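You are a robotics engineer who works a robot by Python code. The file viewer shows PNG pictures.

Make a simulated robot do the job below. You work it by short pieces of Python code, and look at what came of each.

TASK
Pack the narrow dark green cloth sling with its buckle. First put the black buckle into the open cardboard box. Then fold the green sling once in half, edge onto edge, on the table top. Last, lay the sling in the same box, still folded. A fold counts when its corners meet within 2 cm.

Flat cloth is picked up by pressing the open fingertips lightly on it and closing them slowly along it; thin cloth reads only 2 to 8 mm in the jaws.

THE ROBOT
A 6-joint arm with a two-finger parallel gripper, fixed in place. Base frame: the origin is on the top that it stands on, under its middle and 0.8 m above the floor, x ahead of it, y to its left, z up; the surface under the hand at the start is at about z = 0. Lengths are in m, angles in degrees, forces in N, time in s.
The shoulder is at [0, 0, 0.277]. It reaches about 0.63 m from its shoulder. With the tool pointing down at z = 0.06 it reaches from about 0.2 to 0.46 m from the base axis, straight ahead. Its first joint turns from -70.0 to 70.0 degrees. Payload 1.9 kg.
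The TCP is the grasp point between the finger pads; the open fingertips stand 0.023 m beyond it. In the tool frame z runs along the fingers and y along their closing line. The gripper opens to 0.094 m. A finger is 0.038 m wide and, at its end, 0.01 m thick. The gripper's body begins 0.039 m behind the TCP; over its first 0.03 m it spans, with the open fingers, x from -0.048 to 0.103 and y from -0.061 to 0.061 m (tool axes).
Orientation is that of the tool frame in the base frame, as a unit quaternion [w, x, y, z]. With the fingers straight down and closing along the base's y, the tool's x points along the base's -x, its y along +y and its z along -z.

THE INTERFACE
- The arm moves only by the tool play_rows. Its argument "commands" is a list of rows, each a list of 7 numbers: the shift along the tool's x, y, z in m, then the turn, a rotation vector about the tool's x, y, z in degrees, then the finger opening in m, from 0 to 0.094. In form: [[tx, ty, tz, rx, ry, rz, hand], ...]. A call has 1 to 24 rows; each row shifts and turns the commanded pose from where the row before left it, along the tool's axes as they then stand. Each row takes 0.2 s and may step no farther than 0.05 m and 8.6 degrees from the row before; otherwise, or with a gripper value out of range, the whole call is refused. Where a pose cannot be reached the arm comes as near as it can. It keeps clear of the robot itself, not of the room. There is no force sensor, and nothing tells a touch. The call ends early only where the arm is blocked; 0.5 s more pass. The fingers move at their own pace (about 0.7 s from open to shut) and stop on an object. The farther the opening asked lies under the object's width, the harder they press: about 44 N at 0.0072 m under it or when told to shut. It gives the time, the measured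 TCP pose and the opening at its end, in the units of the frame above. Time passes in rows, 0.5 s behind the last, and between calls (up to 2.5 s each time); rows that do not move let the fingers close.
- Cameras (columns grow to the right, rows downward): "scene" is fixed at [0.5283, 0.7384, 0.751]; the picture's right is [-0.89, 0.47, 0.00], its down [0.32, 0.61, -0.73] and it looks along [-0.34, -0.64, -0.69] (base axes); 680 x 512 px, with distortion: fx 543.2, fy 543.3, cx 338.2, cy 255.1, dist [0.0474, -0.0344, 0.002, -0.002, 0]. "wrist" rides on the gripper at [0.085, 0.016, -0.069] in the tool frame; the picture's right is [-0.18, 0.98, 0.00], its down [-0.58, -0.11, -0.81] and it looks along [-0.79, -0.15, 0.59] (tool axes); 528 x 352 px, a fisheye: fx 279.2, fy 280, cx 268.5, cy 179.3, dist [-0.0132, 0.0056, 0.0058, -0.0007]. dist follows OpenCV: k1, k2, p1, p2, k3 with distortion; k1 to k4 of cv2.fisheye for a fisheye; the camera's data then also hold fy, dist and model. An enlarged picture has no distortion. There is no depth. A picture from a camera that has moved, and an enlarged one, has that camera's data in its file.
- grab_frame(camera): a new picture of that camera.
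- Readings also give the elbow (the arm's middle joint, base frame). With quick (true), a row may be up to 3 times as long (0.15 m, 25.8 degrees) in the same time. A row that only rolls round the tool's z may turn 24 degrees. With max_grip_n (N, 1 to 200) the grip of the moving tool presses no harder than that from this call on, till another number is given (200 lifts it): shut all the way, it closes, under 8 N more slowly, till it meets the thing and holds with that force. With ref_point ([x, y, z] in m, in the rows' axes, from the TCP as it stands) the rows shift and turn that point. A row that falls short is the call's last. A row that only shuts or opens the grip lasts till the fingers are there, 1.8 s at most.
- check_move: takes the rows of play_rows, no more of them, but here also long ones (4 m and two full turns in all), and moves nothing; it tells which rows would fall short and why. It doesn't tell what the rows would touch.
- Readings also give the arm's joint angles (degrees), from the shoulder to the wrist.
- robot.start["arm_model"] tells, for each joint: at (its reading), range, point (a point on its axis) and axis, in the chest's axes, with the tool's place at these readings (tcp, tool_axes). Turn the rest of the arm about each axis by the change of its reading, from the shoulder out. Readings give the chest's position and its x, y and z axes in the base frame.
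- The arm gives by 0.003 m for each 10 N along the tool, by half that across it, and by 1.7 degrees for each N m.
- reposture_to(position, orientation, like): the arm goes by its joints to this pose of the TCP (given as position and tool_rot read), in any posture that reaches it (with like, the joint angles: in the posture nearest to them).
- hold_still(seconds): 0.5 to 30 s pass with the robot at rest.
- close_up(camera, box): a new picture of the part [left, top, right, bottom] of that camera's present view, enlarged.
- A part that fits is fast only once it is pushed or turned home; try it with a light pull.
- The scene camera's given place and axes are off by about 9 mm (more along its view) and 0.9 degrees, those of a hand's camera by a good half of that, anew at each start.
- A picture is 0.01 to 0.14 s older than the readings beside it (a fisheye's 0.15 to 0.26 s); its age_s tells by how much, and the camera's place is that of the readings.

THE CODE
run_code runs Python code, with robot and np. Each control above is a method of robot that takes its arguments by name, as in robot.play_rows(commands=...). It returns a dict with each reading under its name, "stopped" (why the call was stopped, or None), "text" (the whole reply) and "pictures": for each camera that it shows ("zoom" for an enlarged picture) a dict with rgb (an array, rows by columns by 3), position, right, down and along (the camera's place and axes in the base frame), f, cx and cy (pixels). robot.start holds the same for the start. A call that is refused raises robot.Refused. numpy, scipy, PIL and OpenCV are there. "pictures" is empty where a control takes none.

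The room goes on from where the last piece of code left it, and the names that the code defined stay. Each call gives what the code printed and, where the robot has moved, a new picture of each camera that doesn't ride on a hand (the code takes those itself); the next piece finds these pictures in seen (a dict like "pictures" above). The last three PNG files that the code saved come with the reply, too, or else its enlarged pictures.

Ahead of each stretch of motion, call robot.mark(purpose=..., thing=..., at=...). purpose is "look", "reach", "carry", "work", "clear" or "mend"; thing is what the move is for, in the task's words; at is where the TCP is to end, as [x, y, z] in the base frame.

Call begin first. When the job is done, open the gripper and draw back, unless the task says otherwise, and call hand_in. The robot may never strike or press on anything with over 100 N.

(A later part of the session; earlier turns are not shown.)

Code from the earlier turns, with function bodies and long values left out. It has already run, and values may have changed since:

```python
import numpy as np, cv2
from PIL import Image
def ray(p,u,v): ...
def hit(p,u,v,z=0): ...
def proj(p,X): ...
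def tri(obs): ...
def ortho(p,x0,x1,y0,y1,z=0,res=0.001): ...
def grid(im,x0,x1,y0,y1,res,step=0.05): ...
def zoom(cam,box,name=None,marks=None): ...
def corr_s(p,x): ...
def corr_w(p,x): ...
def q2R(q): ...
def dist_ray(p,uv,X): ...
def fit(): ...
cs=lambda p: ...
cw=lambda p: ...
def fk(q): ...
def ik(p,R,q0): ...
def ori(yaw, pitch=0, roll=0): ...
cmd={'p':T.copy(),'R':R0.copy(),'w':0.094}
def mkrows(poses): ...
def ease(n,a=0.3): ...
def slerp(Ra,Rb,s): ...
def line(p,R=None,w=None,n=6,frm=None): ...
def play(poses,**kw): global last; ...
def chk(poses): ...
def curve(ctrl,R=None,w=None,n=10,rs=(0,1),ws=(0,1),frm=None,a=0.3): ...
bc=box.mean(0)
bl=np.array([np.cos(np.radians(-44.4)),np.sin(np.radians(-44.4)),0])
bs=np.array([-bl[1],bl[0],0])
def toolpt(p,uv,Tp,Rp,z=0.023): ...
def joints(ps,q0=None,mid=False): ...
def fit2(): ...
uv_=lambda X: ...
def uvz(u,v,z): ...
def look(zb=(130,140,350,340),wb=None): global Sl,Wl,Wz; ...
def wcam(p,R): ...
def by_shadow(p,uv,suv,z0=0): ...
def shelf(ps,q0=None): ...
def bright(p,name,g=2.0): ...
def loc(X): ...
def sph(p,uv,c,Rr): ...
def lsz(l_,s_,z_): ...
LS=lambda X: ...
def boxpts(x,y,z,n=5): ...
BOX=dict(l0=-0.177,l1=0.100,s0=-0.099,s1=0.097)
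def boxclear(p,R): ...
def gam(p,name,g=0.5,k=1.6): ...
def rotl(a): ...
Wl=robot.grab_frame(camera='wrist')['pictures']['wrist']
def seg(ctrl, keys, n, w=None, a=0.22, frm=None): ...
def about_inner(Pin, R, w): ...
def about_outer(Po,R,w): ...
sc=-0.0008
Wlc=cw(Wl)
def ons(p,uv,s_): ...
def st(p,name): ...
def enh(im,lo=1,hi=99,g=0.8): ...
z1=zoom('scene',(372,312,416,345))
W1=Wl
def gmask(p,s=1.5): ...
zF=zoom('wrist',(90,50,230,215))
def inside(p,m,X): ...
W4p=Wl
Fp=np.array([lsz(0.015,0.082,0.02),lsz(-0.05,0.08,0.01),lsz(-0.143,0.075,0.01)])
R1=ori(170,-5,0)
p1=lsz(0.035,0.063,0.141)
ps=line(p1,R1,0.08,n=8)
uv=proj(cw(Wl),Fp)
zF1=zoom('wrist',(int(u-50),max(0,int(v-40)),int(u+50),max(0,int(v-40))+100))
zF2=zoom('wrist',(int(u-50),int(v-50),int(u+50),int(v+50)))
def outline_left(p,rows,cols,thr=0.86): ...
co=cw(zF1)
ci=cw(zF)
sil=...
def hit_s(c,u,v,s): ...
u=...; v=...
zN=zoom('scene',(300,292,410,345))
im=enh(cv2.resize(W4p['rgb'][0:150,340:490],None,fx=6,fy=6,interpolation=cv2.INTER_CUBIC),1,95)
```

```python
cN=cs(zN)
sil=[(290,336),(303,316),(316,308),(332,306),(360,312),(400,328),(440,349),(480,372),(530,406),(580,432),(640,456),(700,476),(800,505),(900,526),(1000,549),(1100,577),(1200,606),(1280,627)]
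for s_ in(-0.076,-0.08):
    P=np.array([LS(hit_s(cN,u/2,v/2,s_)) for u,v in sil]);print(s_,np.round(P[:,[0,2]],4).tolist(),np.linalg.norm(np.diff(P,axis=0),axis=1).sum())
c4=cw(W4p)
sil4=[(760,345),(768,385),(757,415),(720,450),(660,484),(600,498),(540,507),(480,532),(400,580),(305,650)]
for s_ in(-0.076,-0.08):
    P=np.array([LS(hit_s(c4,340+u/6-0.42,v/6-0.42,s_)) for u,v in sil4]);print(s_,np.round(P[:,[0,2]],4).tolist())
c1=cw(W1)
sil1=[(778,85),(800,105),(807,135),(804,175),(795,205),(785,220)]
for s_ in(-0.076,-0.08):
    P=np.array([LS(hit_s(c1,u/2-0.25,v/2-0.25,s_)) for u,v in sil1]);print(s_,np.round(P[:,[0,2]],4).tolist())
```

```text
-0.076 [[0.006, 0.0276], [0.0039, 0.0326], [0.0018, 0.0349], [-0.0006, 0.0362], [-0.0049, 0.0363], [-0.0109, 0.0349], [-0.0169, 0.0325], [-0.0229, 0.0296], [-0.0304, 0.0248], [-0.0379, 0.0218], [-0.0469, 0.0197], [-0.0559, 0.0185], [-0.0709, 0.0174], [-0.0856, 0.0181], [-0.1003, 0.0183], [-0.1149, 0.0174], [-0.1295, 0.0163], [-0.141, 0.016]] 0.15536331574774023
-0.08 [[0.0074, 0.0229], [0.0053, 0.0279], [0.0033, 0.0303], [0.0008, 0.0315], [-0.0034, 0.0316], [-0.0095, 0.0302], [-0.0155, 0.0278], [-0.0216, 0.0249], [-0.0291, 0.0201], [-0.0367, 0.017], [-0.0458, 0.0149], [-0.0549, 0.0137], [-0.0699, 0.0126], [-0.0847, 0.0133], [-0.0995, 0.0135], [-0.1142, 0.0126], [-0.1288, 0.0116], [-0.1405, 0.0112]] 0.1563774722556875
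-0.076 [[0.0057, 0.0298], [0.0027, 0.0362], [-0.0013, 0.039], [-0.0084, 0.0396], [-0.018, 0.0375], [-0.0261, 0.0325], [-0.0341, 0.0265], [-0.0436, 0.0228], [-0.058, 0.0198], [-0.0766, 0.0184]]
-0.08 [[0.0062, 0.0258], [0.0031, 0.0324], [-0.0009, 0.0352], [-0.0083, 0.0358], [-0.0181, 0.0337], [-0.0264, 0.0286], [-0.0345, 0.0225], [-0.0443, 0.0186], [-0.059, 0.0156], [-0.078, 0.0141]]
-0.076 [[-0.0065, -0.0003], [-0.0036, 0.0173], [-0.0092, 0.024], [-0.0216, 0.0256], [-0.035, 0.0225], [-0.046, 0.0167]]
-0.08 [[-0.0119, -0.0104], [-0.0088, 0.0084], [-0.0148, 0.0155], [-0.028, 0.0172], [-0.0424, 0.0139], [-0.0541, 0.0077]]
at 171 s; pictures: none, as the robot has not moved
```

```python
R0=ori(135.6,0,0)
pc=lsz(0.070,sc,0.080)
ps=seg([lsz(0.036,0.005,0.14),lsz(0.04,sc,0.082),pc],[(0.6,R0)],n=12,w=0.08)
print([boxclear(q[0],q[1]).min() for q in ps])
pe=lsz(0.114,sc,0.080)
n=7
ps2=[(pc+(pe-pc)*s,R0,0.08) for s in (0.12,0.27,0.44,0.61,0.78,0.92,1.0)]
allp=ps+ps2
for q in allp: print(np.round(LS(q[0]),4),end=' ')
chk(allp);sh,J=shelf(allp);print(sh.min());print(np.round(J[:,:7],0))
```

```text
[np.float64(0.016), np.float64(0.017), np.float64(0.021), np.float64(0.029), np.float64(0.033), np.float64(0.035), np.float64(0.038), np.float64(0.035), np.float64(0.029), np.float64(0.018), np.float64(0.009), np.float64(0.006)]
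[0.0351 0.0592 0.1409] [0.0353 0.0497 0.1403] [0.0356 0.0376 0.1388] [0.0359 0.0257 0.1358] [0.0365 0.0146 0.1306] [0.0372 0.0059 0.1221] [0.038  0.0021 0.1106] [0.0406 0.0009 0.0986] [ 0.0473 -0.0001  0.0885] [ 0.0576 -0.0006  0.0824] [ 0.0667 -0.0008  0.0803] [ 0.07   -0.0008  0.08  ] [ 0.0753 -0.0008  0.08  ] [ 0.0819 -0.0008  0.08  ] [ 0.0894 -0.0008  0.08  ] [ 0.0968 -0.0008  0.08  ] [ 0.1043 -0.0008  0.08  ] [ 0.1105 -0.0008  0.08  ] [ 0.114  -0.0008  0.08  ] n 19 max step 0.0123 5.75
every row is in reach
0.126
[[ -31.   63.    0.   52.  -24.   72. -155.]
 [ -31.   61.    0.   57.  -22.   69. -150.]
 [ -30.   58.    0.   63.  -21.   66. -144.]
 [ -30.   56.    0.   69.  -19.   62. -138.]
 [ -29.   55.    0.   73.  -17.   59. -133.]
 [ -28.   55.    0.   77.  -16.   56. -127.]
 [ -28.   56.    0.   78.  -14.   54. -122.]
 [ -27.   58.    0.   78.  -14.   52. -122.]
 [ -26.   60.    0.   77.  -13.   50. -123.]
 [ -25.   61.    0.   75.  -13.   51. -124.]
 [ -24.   62.    0.   74.  -14.   51. -126.]
 [ -23.   63.    0.   73.  -14.   52. -126.]
 [ -22.   63.    0.   72.  -14.   53. -127.]
 [ -22.   63.    0.   71.  -14.   53. -128.]
 [ -21.   64.    0.   69.  -14.   55. -129.]
 [ -20.   65.    0.   67.  -15.   56. -131.]
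 [ -19.   66.    0.   65.  -15.   57. -132.]
 [ -18.   66.    0.   64.  -16.   58. -133.]
 [ -18.   67.    0.   63.  -16.   59. -134.]]
at 171 s; pictures: scene
```

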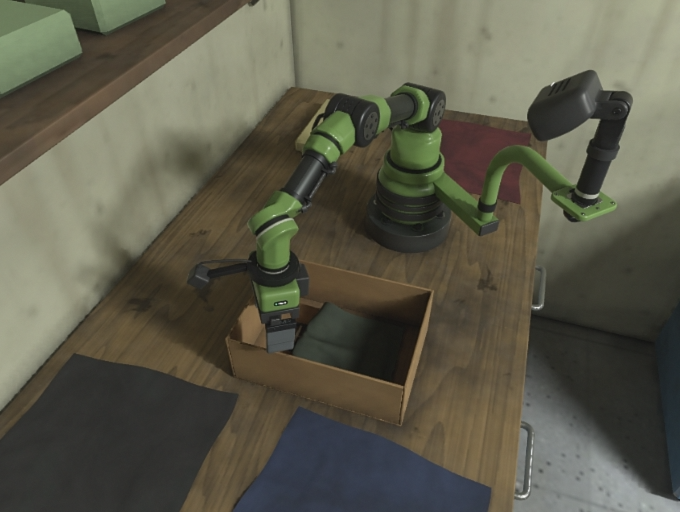

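```python
Rp=ori(135.6,-25,0)
edge=Rp@np.array([-0.0175,0,0.0218])
print('edge offset',edge@bl,edge@bs,edge[2])
def at_edge(l,z,s=-0.003): return lsz(l,s,z)-edge
top=at_edge(-0.024,0.056)
ps=seg([lsz(0.0,0.012,0.14),top+np.array([0,0,0.03]),top],[(0.7,Rp)],n=10,w=0.094,a=0.15)
ps=ps[:-1]+[(at_edge(l,z),Rp,0.094) for l,z in[(-0.024,0.052),(-0.022,0.041),(-0.018,0.031),(-0.0145,0.022),(-0.012,0.016)]]
for q in ps: print(np.round(LS(q[0]),4),boxclear(q[0],q[1]))
chk(ps);sh,J=shelf(ps);print(sh.min());print(np.round(J[:,:7],0))
c=wcam(ps[-1][0],Rp);print(np.round(proj(c,np.array([lsz(-0.143,0.075,0.01),lsz(-0.141,-0.08,0.01)]))*2))
```

```text
edge offset -0.0066473081671941285 2.9708943629313876e-18 -0.02715332933786121
[0.0311 0.0574 0.1408] [0.163 0.033 0.113 0.016]
[0.0235 0.0464 0.1403] [0.153 0.041 0.103 0.019]
[0.0156 0.0353 0.1392] [0.143 0.049 0.092 0.024]
[0.0077 0.0244 0.1372] [0.133 0.058 0.081 0.033]
[-0.0004  0.0138  0.1339] [0.122 0.067 0.071 0.043]
[-0.0082  0.005   0.1273] [0.112 0.075 0.063 0.052]
[-0.0135  0.0003  0.1157] [0.101 0.082 0.051 0.05 ]
[-0.0162 -0.002   0.1026] [0.093 0.084 0.041 0.042]
[-0.0173 -0.0029  0.0894] [0.087 0.085 0.033 0.037]
[-0.0174 -0.003   0.0792] [0.083 0.085 0.031 0.035]
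[-0.0154 -0.003   0.0682] [0.08  0.075 0.031 0.035]
[-0.0114 -0.003   0.0582] [0.081 0.064 0.031 0.035]
[-0.0079 -0.003   0.0492] [0.084 0.055 0.031 0.035]
[-0.0054 -0.003   0.0432] [0.082 0.048 0.031 0.035]
n 14 max step 0.0137 6.36
every row is in reach
0.165
[[ -33.   62.    0.   56.  -25.   69. -151.]
 [ -35.   58.    0.   65.  -27.   61. -138.]
 [ -37.   55.    0.   73.  -31.   57. -125.]
 [ -39.   53.    0.   78.  -36.   54. -111.]
 [ -42.   52.    0.   83.  -41.   52.  -98.]
 [ -44.   52.    0.   86.  -47.   53.  -86.]
 [ -46.   54.    0.   87.  -50.   53.  -76.]
 [ -46.   56.    0.   87.  -51.   51.  -73.]
 [ -46.   58.    0.   87.  -52.   49.  -71.]
 [ -46.   60.    0.   87.  -52.   48.  -69.]
 [ -46.   62.    0.   86.  -53.   47.  -68.]
 [ -46.   63.    0.   86.  -54.   45.  -67.]
 [ -45.   65.    0.   85.  -55.   44.  -66.]
 [ -45.   66.    0.   84.  -55.   44.  -65.]]
[[424. 624.]
 [794. 593.]]
at 171 s; pictures: scene
```

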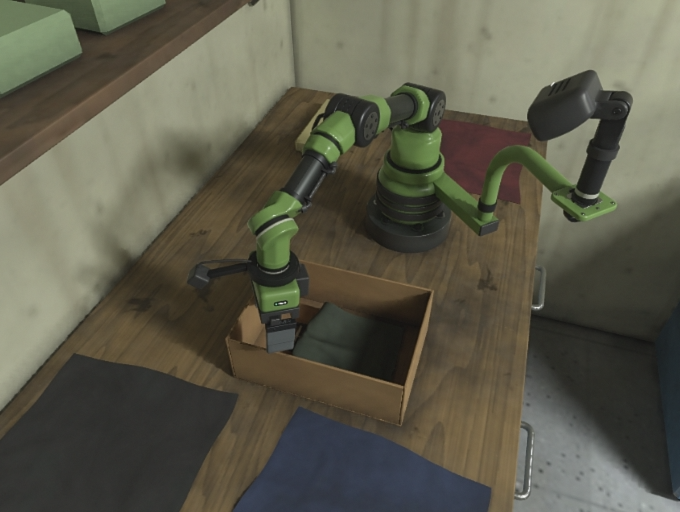

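```python
for pit in (-8,-12,-15,-18):
    Rp=ori(135.6,pit,0);edge=Rp@np.array([-0.0175,0,0.0218])
    print(pit,boxclear(at_edge(-0.016,0.018),Rp),np.round(LS(at_edge(-0.016,0.018)),4))
```

```text
-8 [0.112 0.014 0.031 0.035] [-0.0017 -0.003   0.042 ]
-12 [0.105 0.022 0.031 0.035] [-0.0034 -0.003   0.043 ]
-15 [0.099 0.028 0.031 0.035] [-0.0047 -0.003   0.0436]
-18 [0.094 0.035 0.031 0.035] [-0.0061 -0.003   0.0441]
at 171 s; pictures: none, as the robot has not moved
```

```python
Rp=ori(135.6,-10,0);edge=Rp@np.array([-0.0175,0,0.0218])
top=at_edge(-0.026,0.060)
ps=seg([lsz(0.004,0.012,0.14),top+np.array([0,0,0.03]),top],[(0.7,Rp)],n=9,w=0.094,a=0.15)
ps=ps[:-1]+[(at_edge(l,z),Rp,0.094) for l,z in[(-0.026,0.055),(-0.024,0.044),(-0.020,0.033),(-0.016,0.024),(-0.013,0.019)]]
cl=[boxclear(q[0],q[1]).min() for q in ps];print(cl)
chk(ps);sh,J=shelf(ps);print(sh.min())
assert min(cl)>0.011
robot.mark(purpose='work',thing='green sling',at=[float(x) for x in ps[-1][0]])
r=play(ps)
look((220,250,450,420))
W6p=Wl
zs=zoom('scene',(372,312,416,345)); Image.fromarray(enh(zs['rgb'],1,90)).save('a1.png')
Image.fromarray(enh(cv2.resize(Wl['rgb'],(1056,704),interpolation=cv2.INTER_CUBIC),1,90)).save('w0.png')
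```

```text
[np.float64(0.017), np.float64(0.019), np.float64(0.026), np.float64(0.037), np.float64(0.047), np.float64(0.055), np.float64(0.05), np.float64(0.039), np.float64(0.033), np.float64(0.031), np.float64(0.031), np.float64(0.024), np.float64(0.019)]
n 13 max step 0.0147 6.19
every row is in reach
0.162
t 174.2 pos [0.3139, 0.2044, 0.0437] err [-0.002   0.0001  0.0002] rot err [ 0.03  0.07 -0.08] w 0.0919 q [-37.4, 64.5, 0.0, 83.7, -28.2, 37.1, -91.7] stopped None
at 174 s; pictures: scene, g0.png, a1.png, w0.png
```

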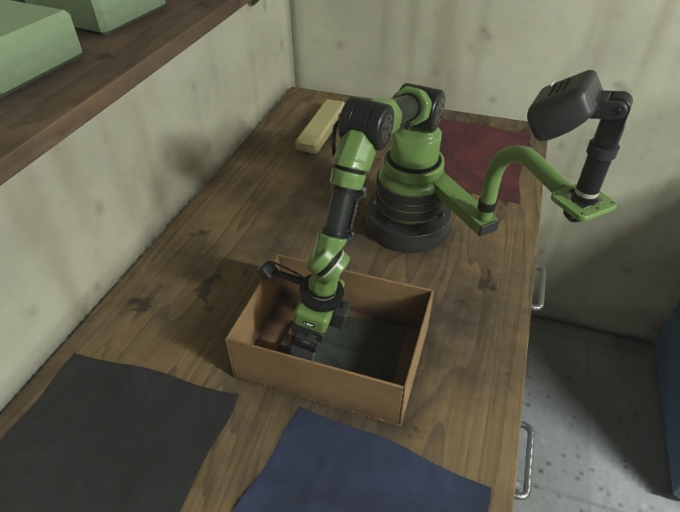

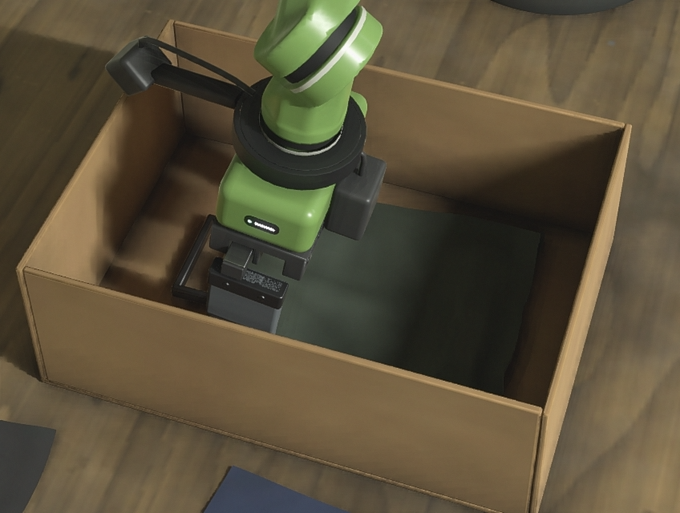

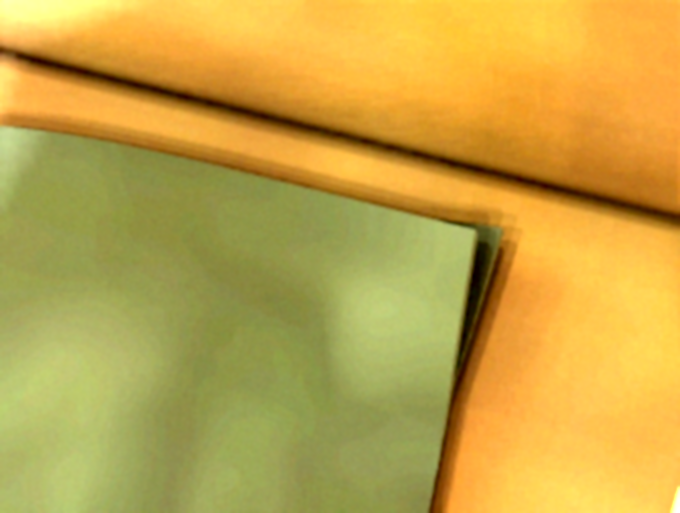

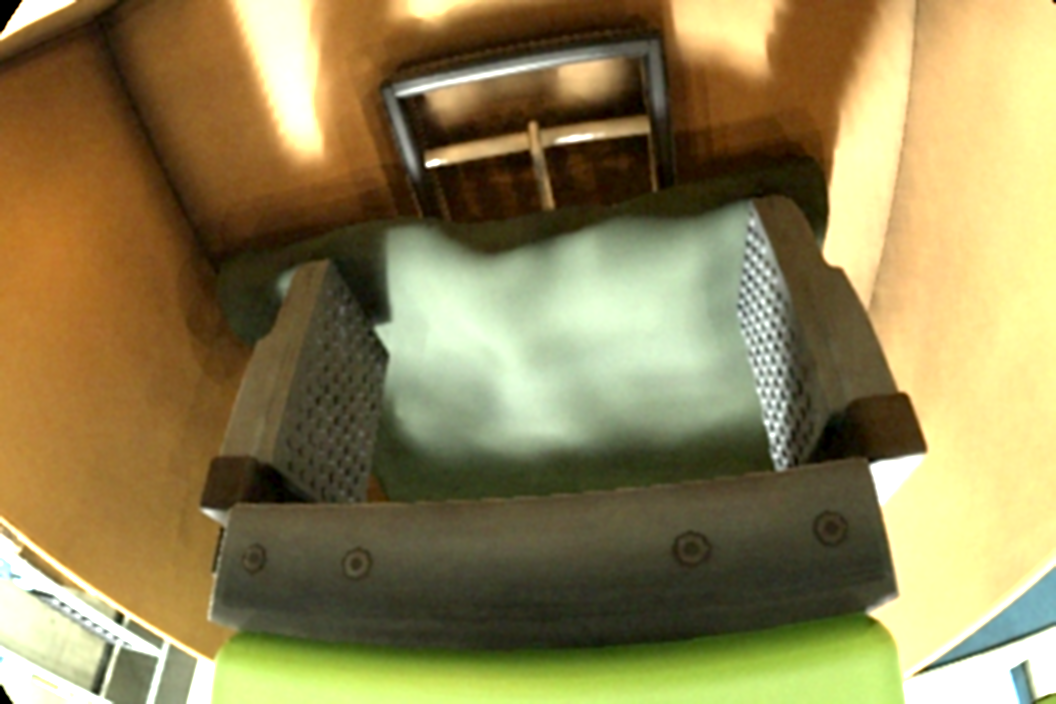

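```python
R0=ori(135.6,0,0)
p1=lsz(0.025,sc,0.088)
ps=curve([cmd['p']+np.array([0,0,0.04])+0.003*bl,p1],R=R0,w=0.07,n=7,rs=(0.35,1),ws=(0.4,1))
cl=[boxclear(q[0],q[1]).min() for q in ps];print(cl);assert min(cl)>0.011
robot.mark(purpose='mend',thing='cardboard box',at=[float(x) for x in lsz(0.114,sc,0.08)])
r=play(ps)
look((220,250,450,420))
W7p=Wl
zFf=zoom('wrist',(110,70,240,240)); zFn=zoom('wrist',(320,40,440,220))
Image.fromarray(cv2.resize(np.hstack([enh(zFf['rgb'],1,75),enh(zFn['rgb'],1,75)]),None,fx=1.4,fy=1.4)).save('a1.png')
Image.fromarray(enh(cv2.resize(Wl['rgb'],(1056,704),interpolation=cv2.INTER_CUBIC),1,90)).save('w0.png')
```

```text
[np.float64(0.022), np.float64(0.03), np.float64(0.031), np.float64(0.033), np.float64(0.037), np.float64(0.041), np.float64(0.041)]
t 176.1 pos [0.3339, 0.188, 0.0862] err [-0.001  -0.0007 -0.0018] rot err [-0.06  0.15 -0.01] w 0.0694 q [-29.4, 58.6, 0.0, 80.4, -12.4, 47.9, -118.8] stopped None
at 176 s; pictures: scene, g0.png, a1.png, w0.png
```

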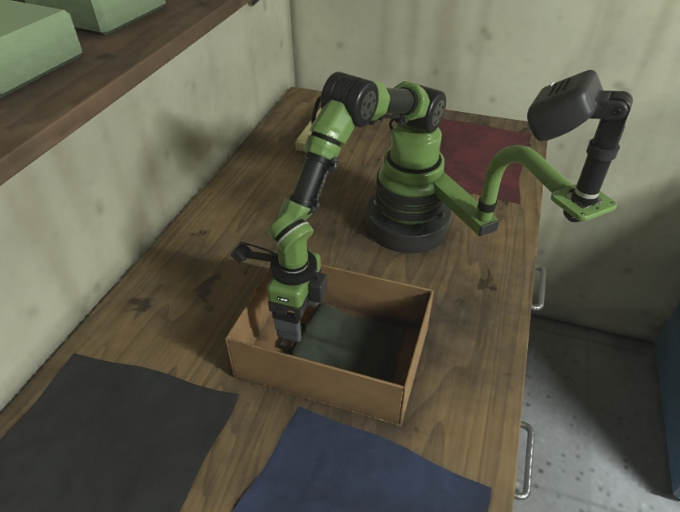

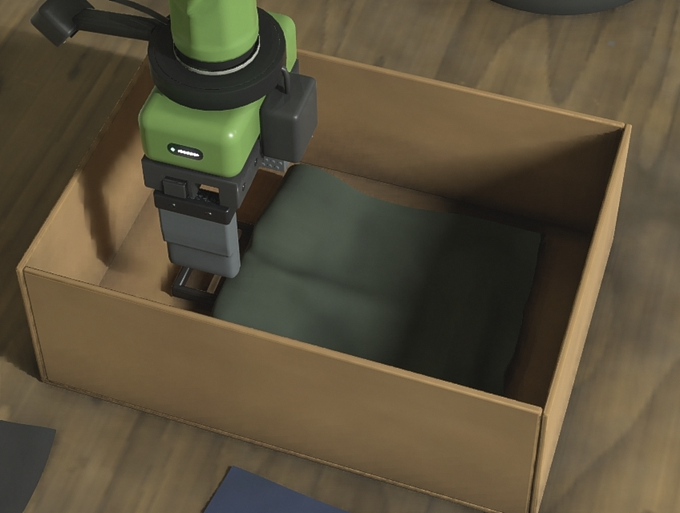

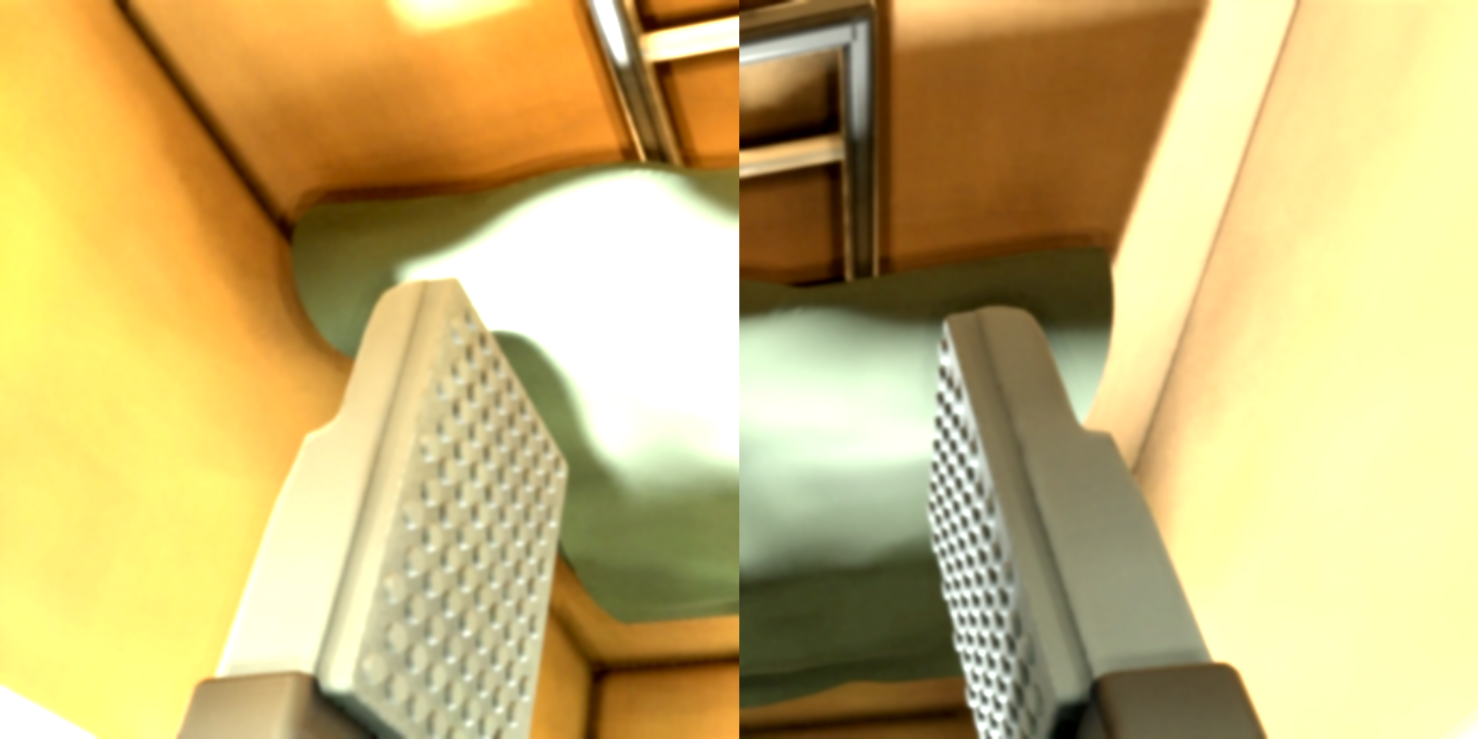

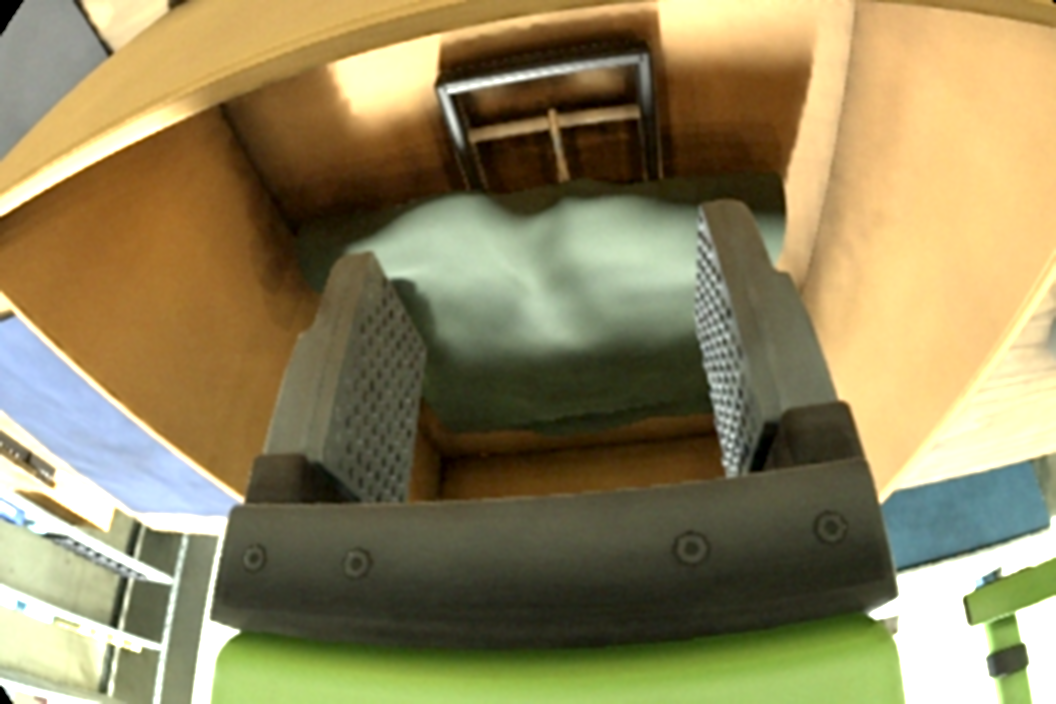

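```python
cf=cw(zFf);cn=cw(zFn)
for z in (0.007,0.0094,0.012,0.016): print('A',z,np.round(LS(hit(cf,627/1.4,623/1.4,z)),4))
print('A pred',proj(cf,lsz(-0.1427,0.0748,0.0094))*1.4)
print('box corner',LS(hit(cf,596/1.4,671/1.4,0.0044)))
silf=[(312,206),(298,220),(291,245),(295,280),(308,315),(328,342),(350,357)]
for s_ in (0.079,0.082): print('far',s_,np.round([LS(hit_s(cf,u/1.4,v/1.4,s_))[[0,2]] for u,v in silf],4).tolist())
siln=[(1103,249),(1111,268),(1113,300),(1111,340),(1103,380),(1088,418)]
for s_ in (-0.070,-0.074,-0.078): print('near',s_,np.round([LS(hit_s(cn,(u-739)/1.4,v/1.4,s_))[[0,2]] for u,v in siln],4).tolist())
zN2=zoom('scene',(300,292,410,345))
Image.fromarray(cv2.resize(enh(zN2['rgb'],1,85),None,fx=2,fy=2,interpolation=cv2.INTER_CUBIC)).save('a1.png')
zs=zoom('scene',(372,312,416,345)); Image.fromarray(enh(zs['rgb'],1,90)).save('a2.png')
```

```text
A 0.007 [-0.1404  0.0757  0.007 ]
A 0.0094 [-0.1362  0.0742  0.0094]
A 0.012 [-0.1316  0.0725  0.012 ]
A 0.016 [-0.1245  0.07    0.016 ]
A pred [[631.644  633.5575]]
box corner [-0.1742  0.097   0.0044]
far 0.079 [[0.0211, 0.0131], [0.0227, 0.0186], [0.0222, 0.024], [0.0189, 0.0287], [0.0138, 0.0315], [0.0076, 0.0317], [0.0015, 0.0295]]
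far 0.082 [[0.0181, 0.0087], [0.0198, 0.0144], [0.0192, 0.02], [0.0158, 0.0248], [0.0106, 0.0277], [0.0042, 0.0279], [-0.0021, 0.0256]]
near -0.07 [[0.0191, 0.0258], [0.0187, 0.0302], [0.0152, 0.0336], [0.0096, 0.0363], [0.0018, 0.0371], [-0.0088, 0.0351]]
near -0.074 [[0.0118, 0.0163], [0.0114, 0.0211], [0.0077, 0.0247], [0.0016, 0.0276], [-0.0067, 0.0285], [-0.0181, 0.0264]]
near -0.078 [[0.0046, 0.0069], [0.0042, 0.012], [0.0002, 0.0158], [-0.0064, 0.019], [-0.0153, 0.0199], [-0.0275, 0.0176]]
at 176 s; pictures: a1.png, a2.png
```

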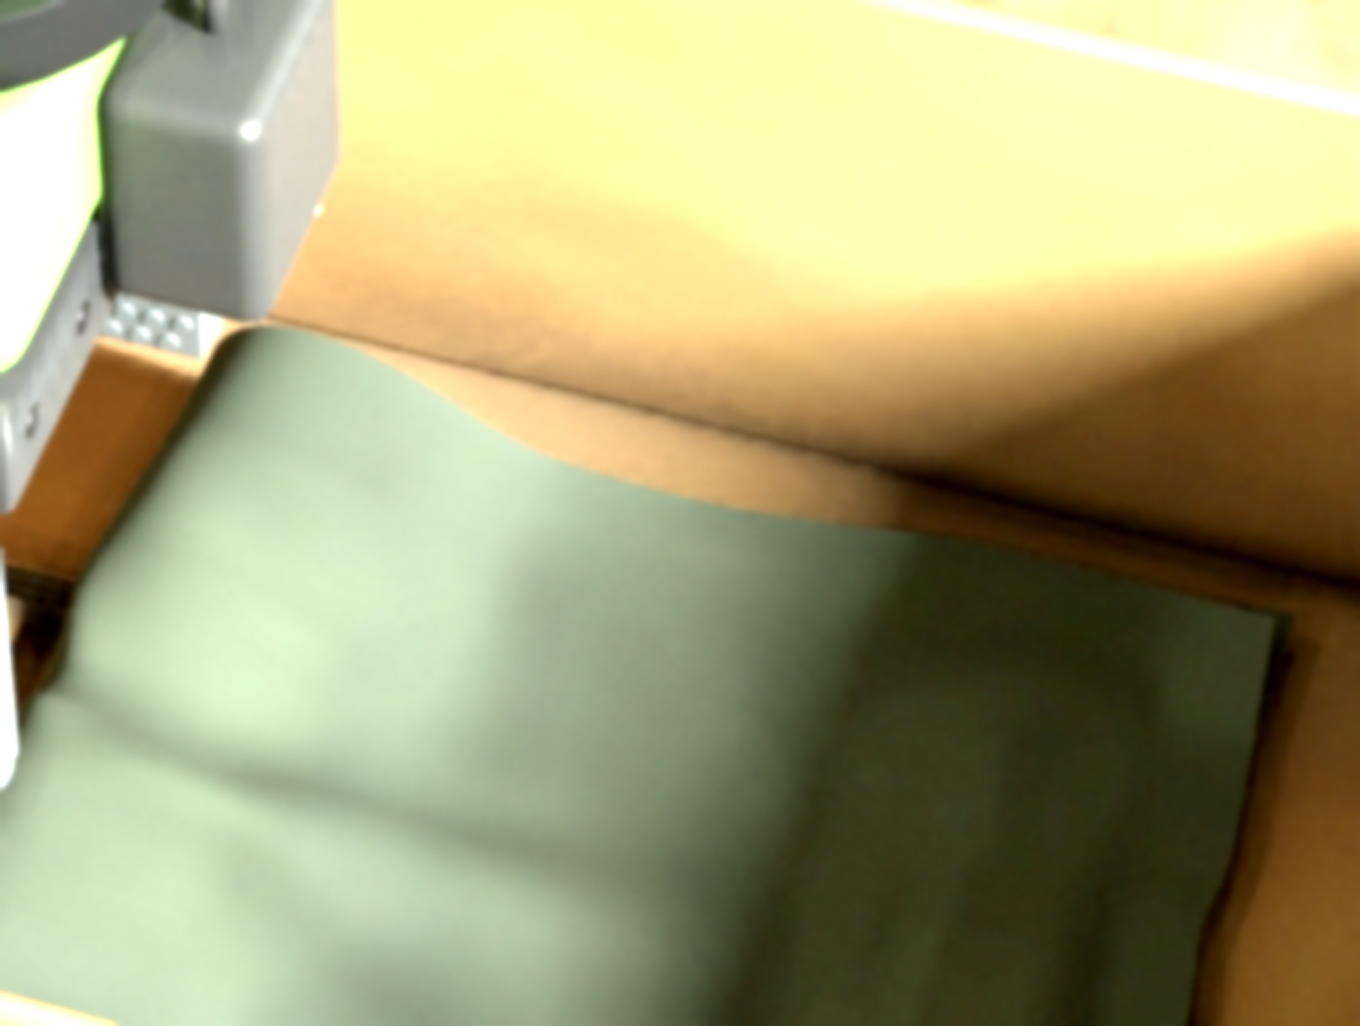

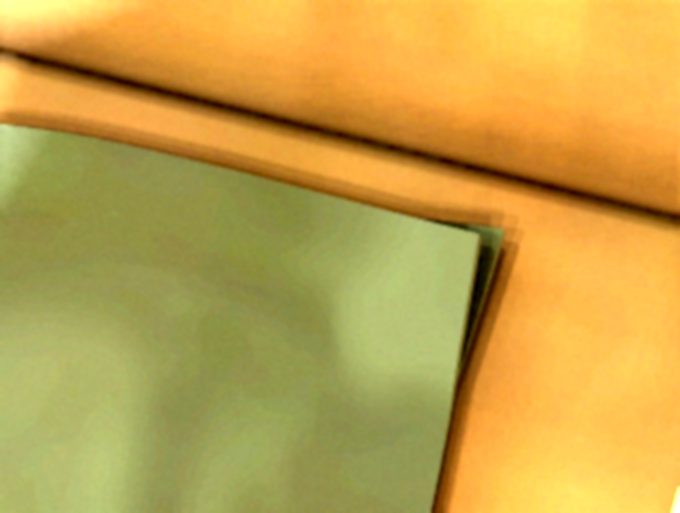

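```python
cN=cs(zN2)
sil=[(205,370),(222,343),(240,330),(265,325),(300,328),(350,346),(400,371),(450,404),(500,434),(550,458),(620,480),(700,500),(800,519),(900,531),(1000,547),(1100,571),(1200,598),(1275,617)]
for s_ in(-0.070,-0.074,-0.078):
    P=np.array([LS(hit_s(cN,u/2,v/2,s_)) for u,v in sil]);print(s_,np.round(P[:,[0,2]],4).tolist(),np.linalg.norm(np.diff(P,axis=0),axis=1).sum())
print('B',LS(hit(cs(zs),479,233,0.0124)),'C',LS(hit(cs(zs),503,229,0.0099)))
print('B before',LS(hit(cs(z1),484,246,0.0124)),'C before',LS(hit(cs(z1),515,237,0.0099)))
```

```text
-0.07 [[0.017, 0.0229], [0.0142, 0.0297], [0.0113, 0.0334], [0.0075, 0.0357], [0.0022, 0.0369], [-0.0053, 0.0356], [-0.0128, 0.0328], [-0.0203, 0.0283], [-0.0278, 0.0244], [-0.0353, 0.0218], [-0.0458, 0.0207], [-0.0577, 0.0205], [-0.0724, 0.0216], [-0.087, 0.0242], [-0.1014, 0.0259], [-0.1159, 0.0259], [-0.1302, 0.0252], [-0.1409, 0.025]] 0.16877644671114875
-0.074 [[0.0186, 0.0181], [0.0157, 0.0249], [0.0129, 0.0287], [0.009, 0.031], [0.0036, 0.0322], [-0.0039, 0.0309], [-0.0114, 0.028], [-0.019, 0.0235], [-0.0265, 0.0196], [-0.0341, 0.017], [-0.0446, 0.0159], [-0.0566, 0.0157], [-0.0714, 0.0168], [-0.0861, 0.0194], [-0.1007, 0.0211], [-0.1152, 0.0211], [-0.1296, 0.0204], [-0.1404, 0.0202]] 0.16988905342267713
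-0.078 [[0.0202, 0.0133], [0.0173, 0.0201], [0.0144, 0.0239], [0.0105, 0.0263], [0.0051, 0.0275], [-0.0025, 0.0261], [-0.0101, 0.0233], [-0.0176, 0.0187], [-0.0252, 0.0148], [-0.0328, 0.0122], [-0.0434, 0.011], [-0.0555, 0.0109], [-0.0704, 0.012], [-0.0852, 0.0146], [-0.0999, 0.0163], [-0.1145, 0.0163], [-0.129, 0.0157], [-0.1399, 0.0154]] 0.17100166013420554
B [-0.1392 -0.0804  0.0124] C [-0.1414 -0.0838  0.0099]
B before [-0.1401 -0.0787  0.0124] C before [-0.1429 -0.0831  0.0099]
at 176 s; pictures: none, as the robot has not moved
```

```python
ls_=[(0.031,0.087),(0.043,0.084),(0.056,0.081),(0.067,0.080),(0.075,0.080),(0.082,0.080),(0.090,0.080),(0.098,0.080),(0.105,0.080),(0.111,0.080),(0.114,0.080)]
ps=[(lsz(l,sc,z),R0,0.07) for l,z in ls_]
robot.mark(purpose='mend',thing='cardboard box',at=[float(x) for x in ps[-1][0]])
r=play(ps)
look((180,230,450,430))
full=robot.grab_frame(camera='scene')['pictures']['scene']
st0=robot.start['pictures']['scene']['rgb']
a=cv2.resize(st0[230:440,180:450],None,fx=2.5,fy=2.5,interpolation=cv2.INTER_CUBIC);b=cv2.resize(full['rgb'][230:440,180:450],None,fx=2.5,fy=2.5,interpolation=cv2.INTER_CUBIC)
Image.fromarray(np.hstack([a,b])).save('a1.png')
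```

```text
t 178.9 pos [0.3978, 0.1259, 0.0783] err [-0.0007 -0.0005 -0.0017] rot err [-0.06  0.15 -0.01] w 0.0694 q [-17.6, 66.7, 0.0, 63.1, -15.8, 59.0, -133.8] stopped None
at 179 s; pictures: scene, w0.png, g0.png, a1.png
```

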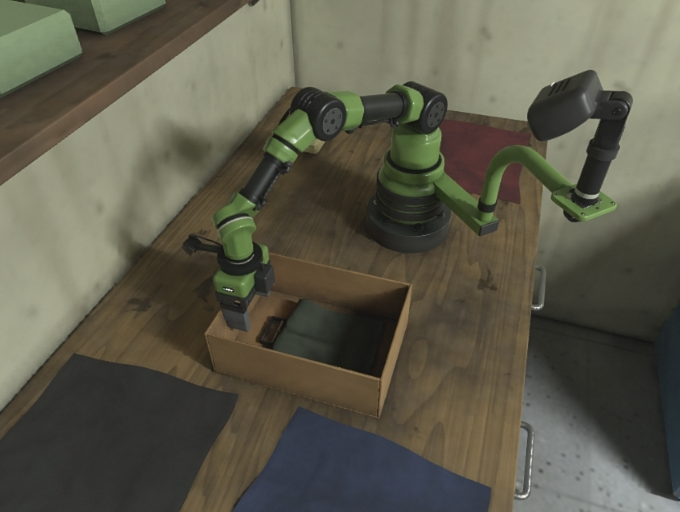

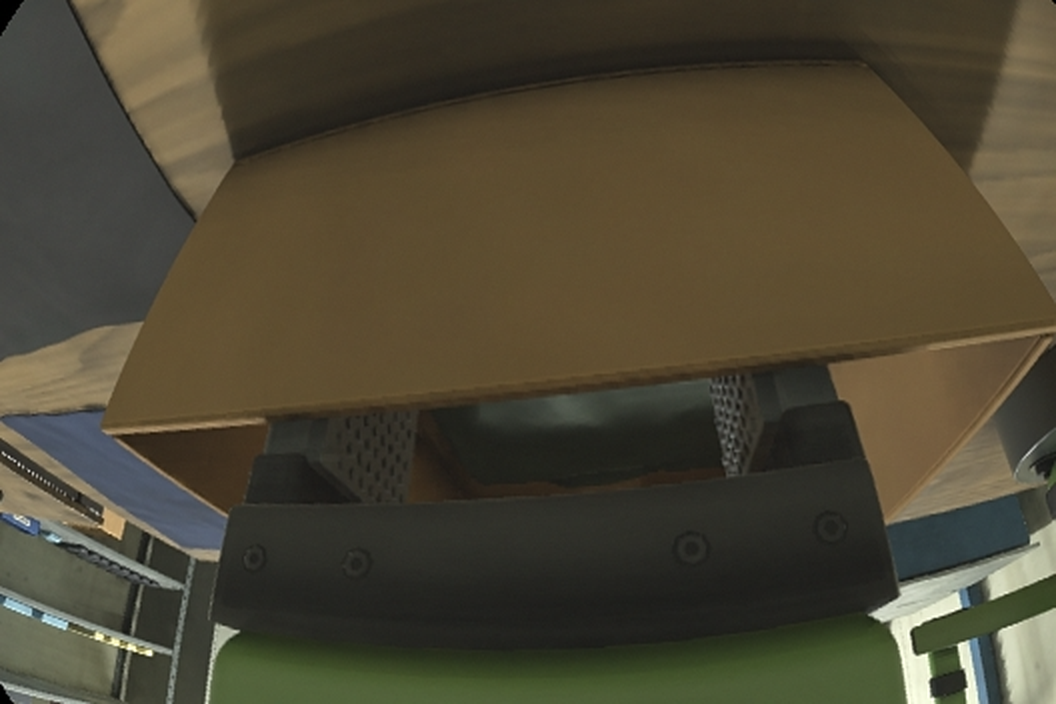

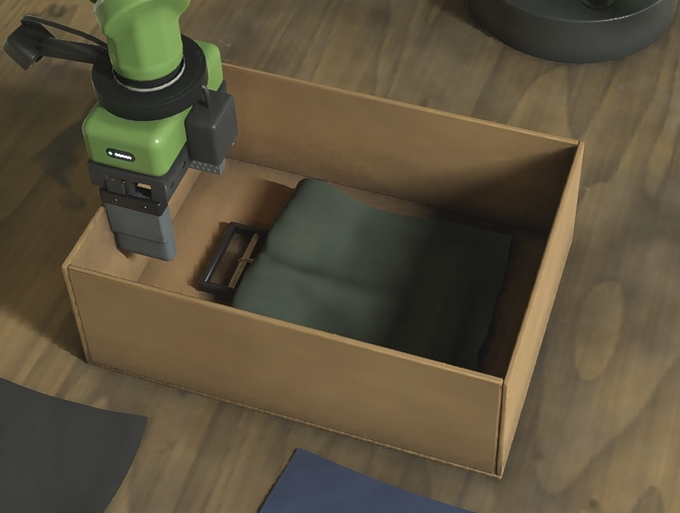

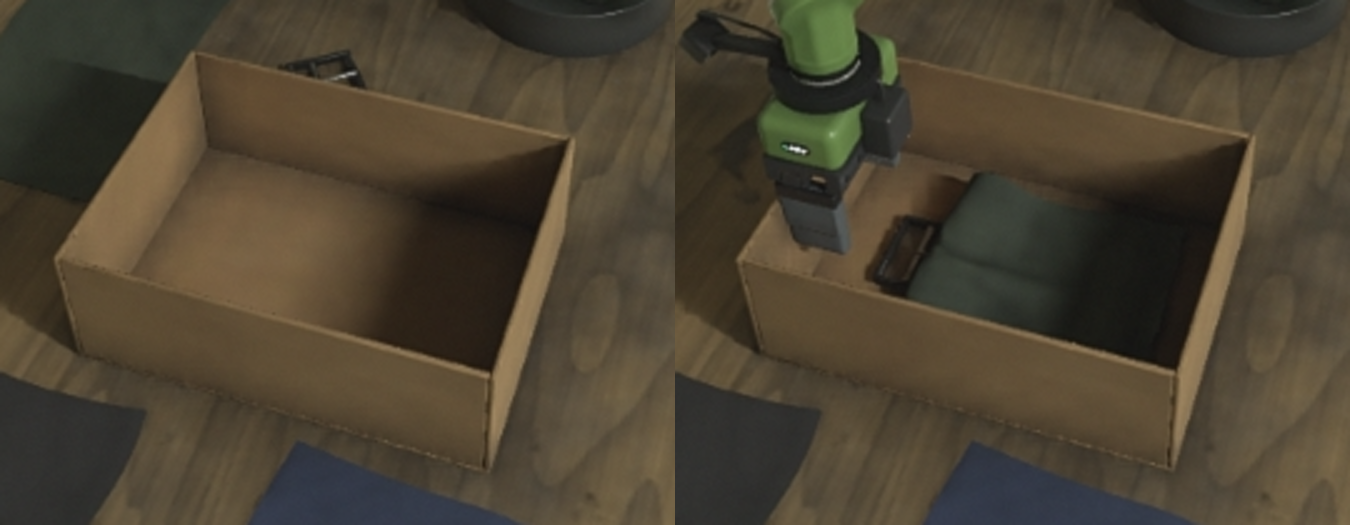

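```python
BOX.update(l0=-0.143,l1=0.134)
pf=np.array([0.30,0.07,0.23])
ps=curve([lsz(0.098,sc,0.10),lsz(0.095,-0.005,0.19),pf],R=ori(120,0,0),w=0.094,n=11,rs=(0.35,1),ws=(0.15,0.6))
cl=[boxclear(q[0],q[1]).min() for q in ps];print(cl);chk(ps);sh,J=shelf(ps);print(sh,np.round(J[-1],1))
assert min(cl[1:])>0.003 and sh.min()>0.02 and J[:,-1].max()<0.002
robot.mark(purpose='clear',thing='cardboard box',at=[float(x) for x in pf])
r=play(ps)
look((180,230,450,430))
full=robot.grab_frame(camera='scene')['pictures']['scene']
Image.fromarray(np.hstack([st0,full['rgb']])).save('a2.png')
u,v=proj(cs(full),lsz(-0.106,-0.082,0.011))[0]
zs=zoom('scene',(int(u-30),int(v-16),int(u+14),int(v+17))); Image.fromarray(enh(zs['rgb'],1,90)).save('a1.png')
Sl=zoom('scene',(180,230,450,430),'g0.png')
```

```text
[np.float64(0.0), np.float64(0.006), np.float64(0.012), np.float64(0.025), np.float64(0.046), np.float64(0.064), np.float64(0.076), np.float64(0.088), np.float64(0.097), np.float64(0.103), np.float64(0.105)]
n 11 max step 0.0247 3.4
every row is in reach
[0.124 0.12  0.114 0.109 0.1   0.092 0.083 0.074 0.068 0.065 0.064] [ -13.1   25.2    0.   102.   -16.7   61.8 -123.6    0. ]
t 181.7 pos [0.2991, 0.071, 0.228] err [-0.0009  0.001  -0.002 ] rot err [ 0.02  0.26 -0.1 ] w 0.0925 q [-13.2, 25.5, 0.0, 102.0, -16.5, 61.8, -123.4] stopped None
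at 182 s; pictures: scene, a2.png, a1.png, g0.png
```

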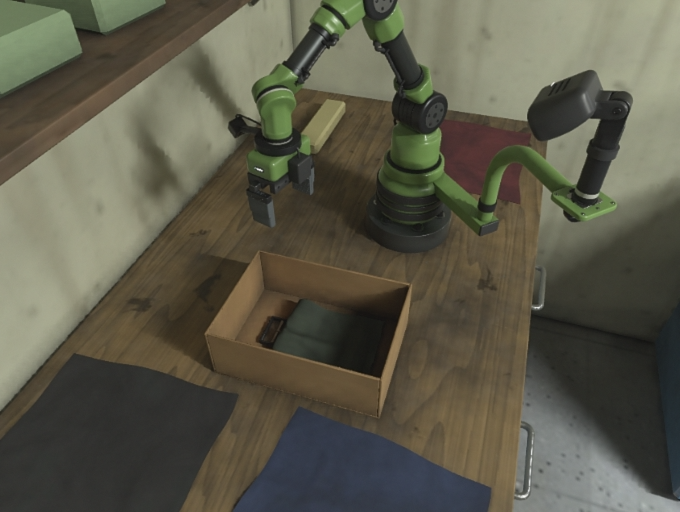

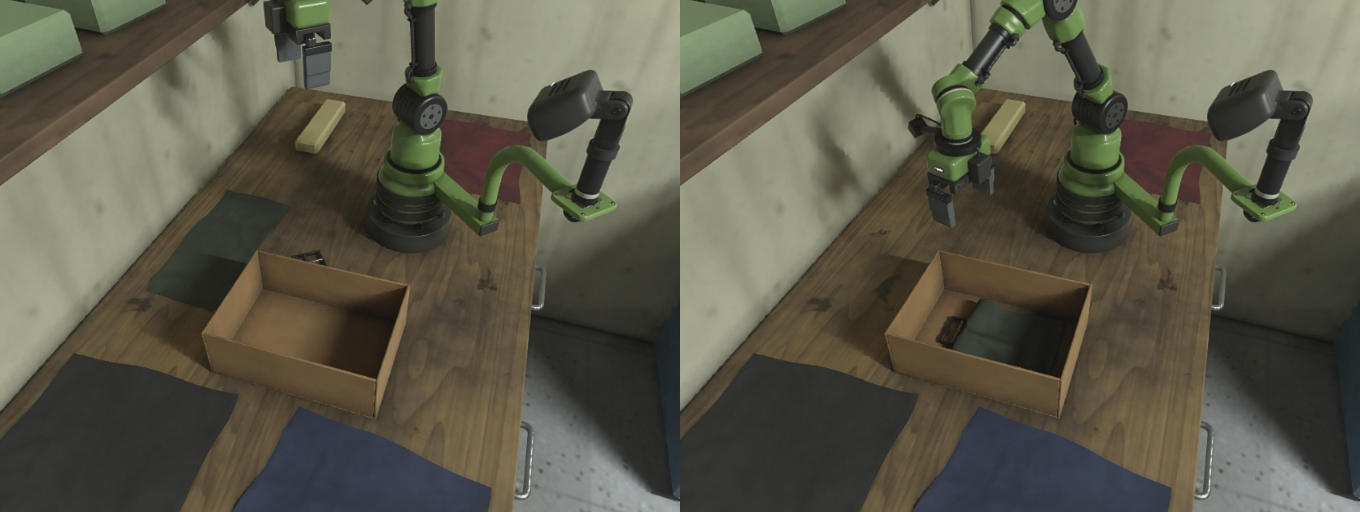

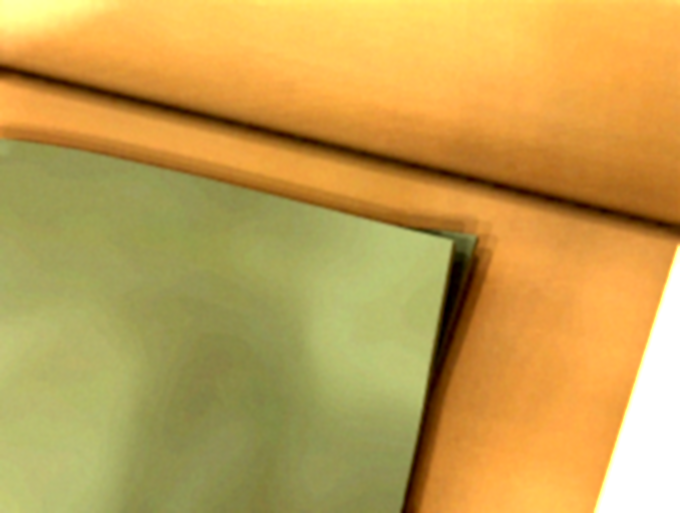

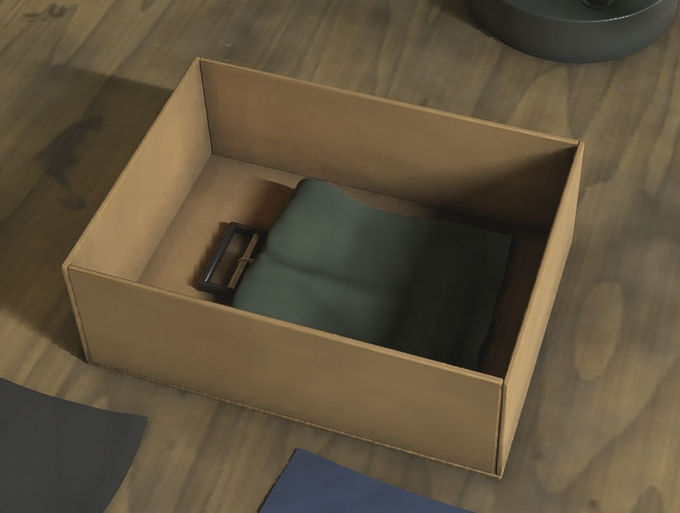

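Request:
hand_in()

```text
Handed in.
```

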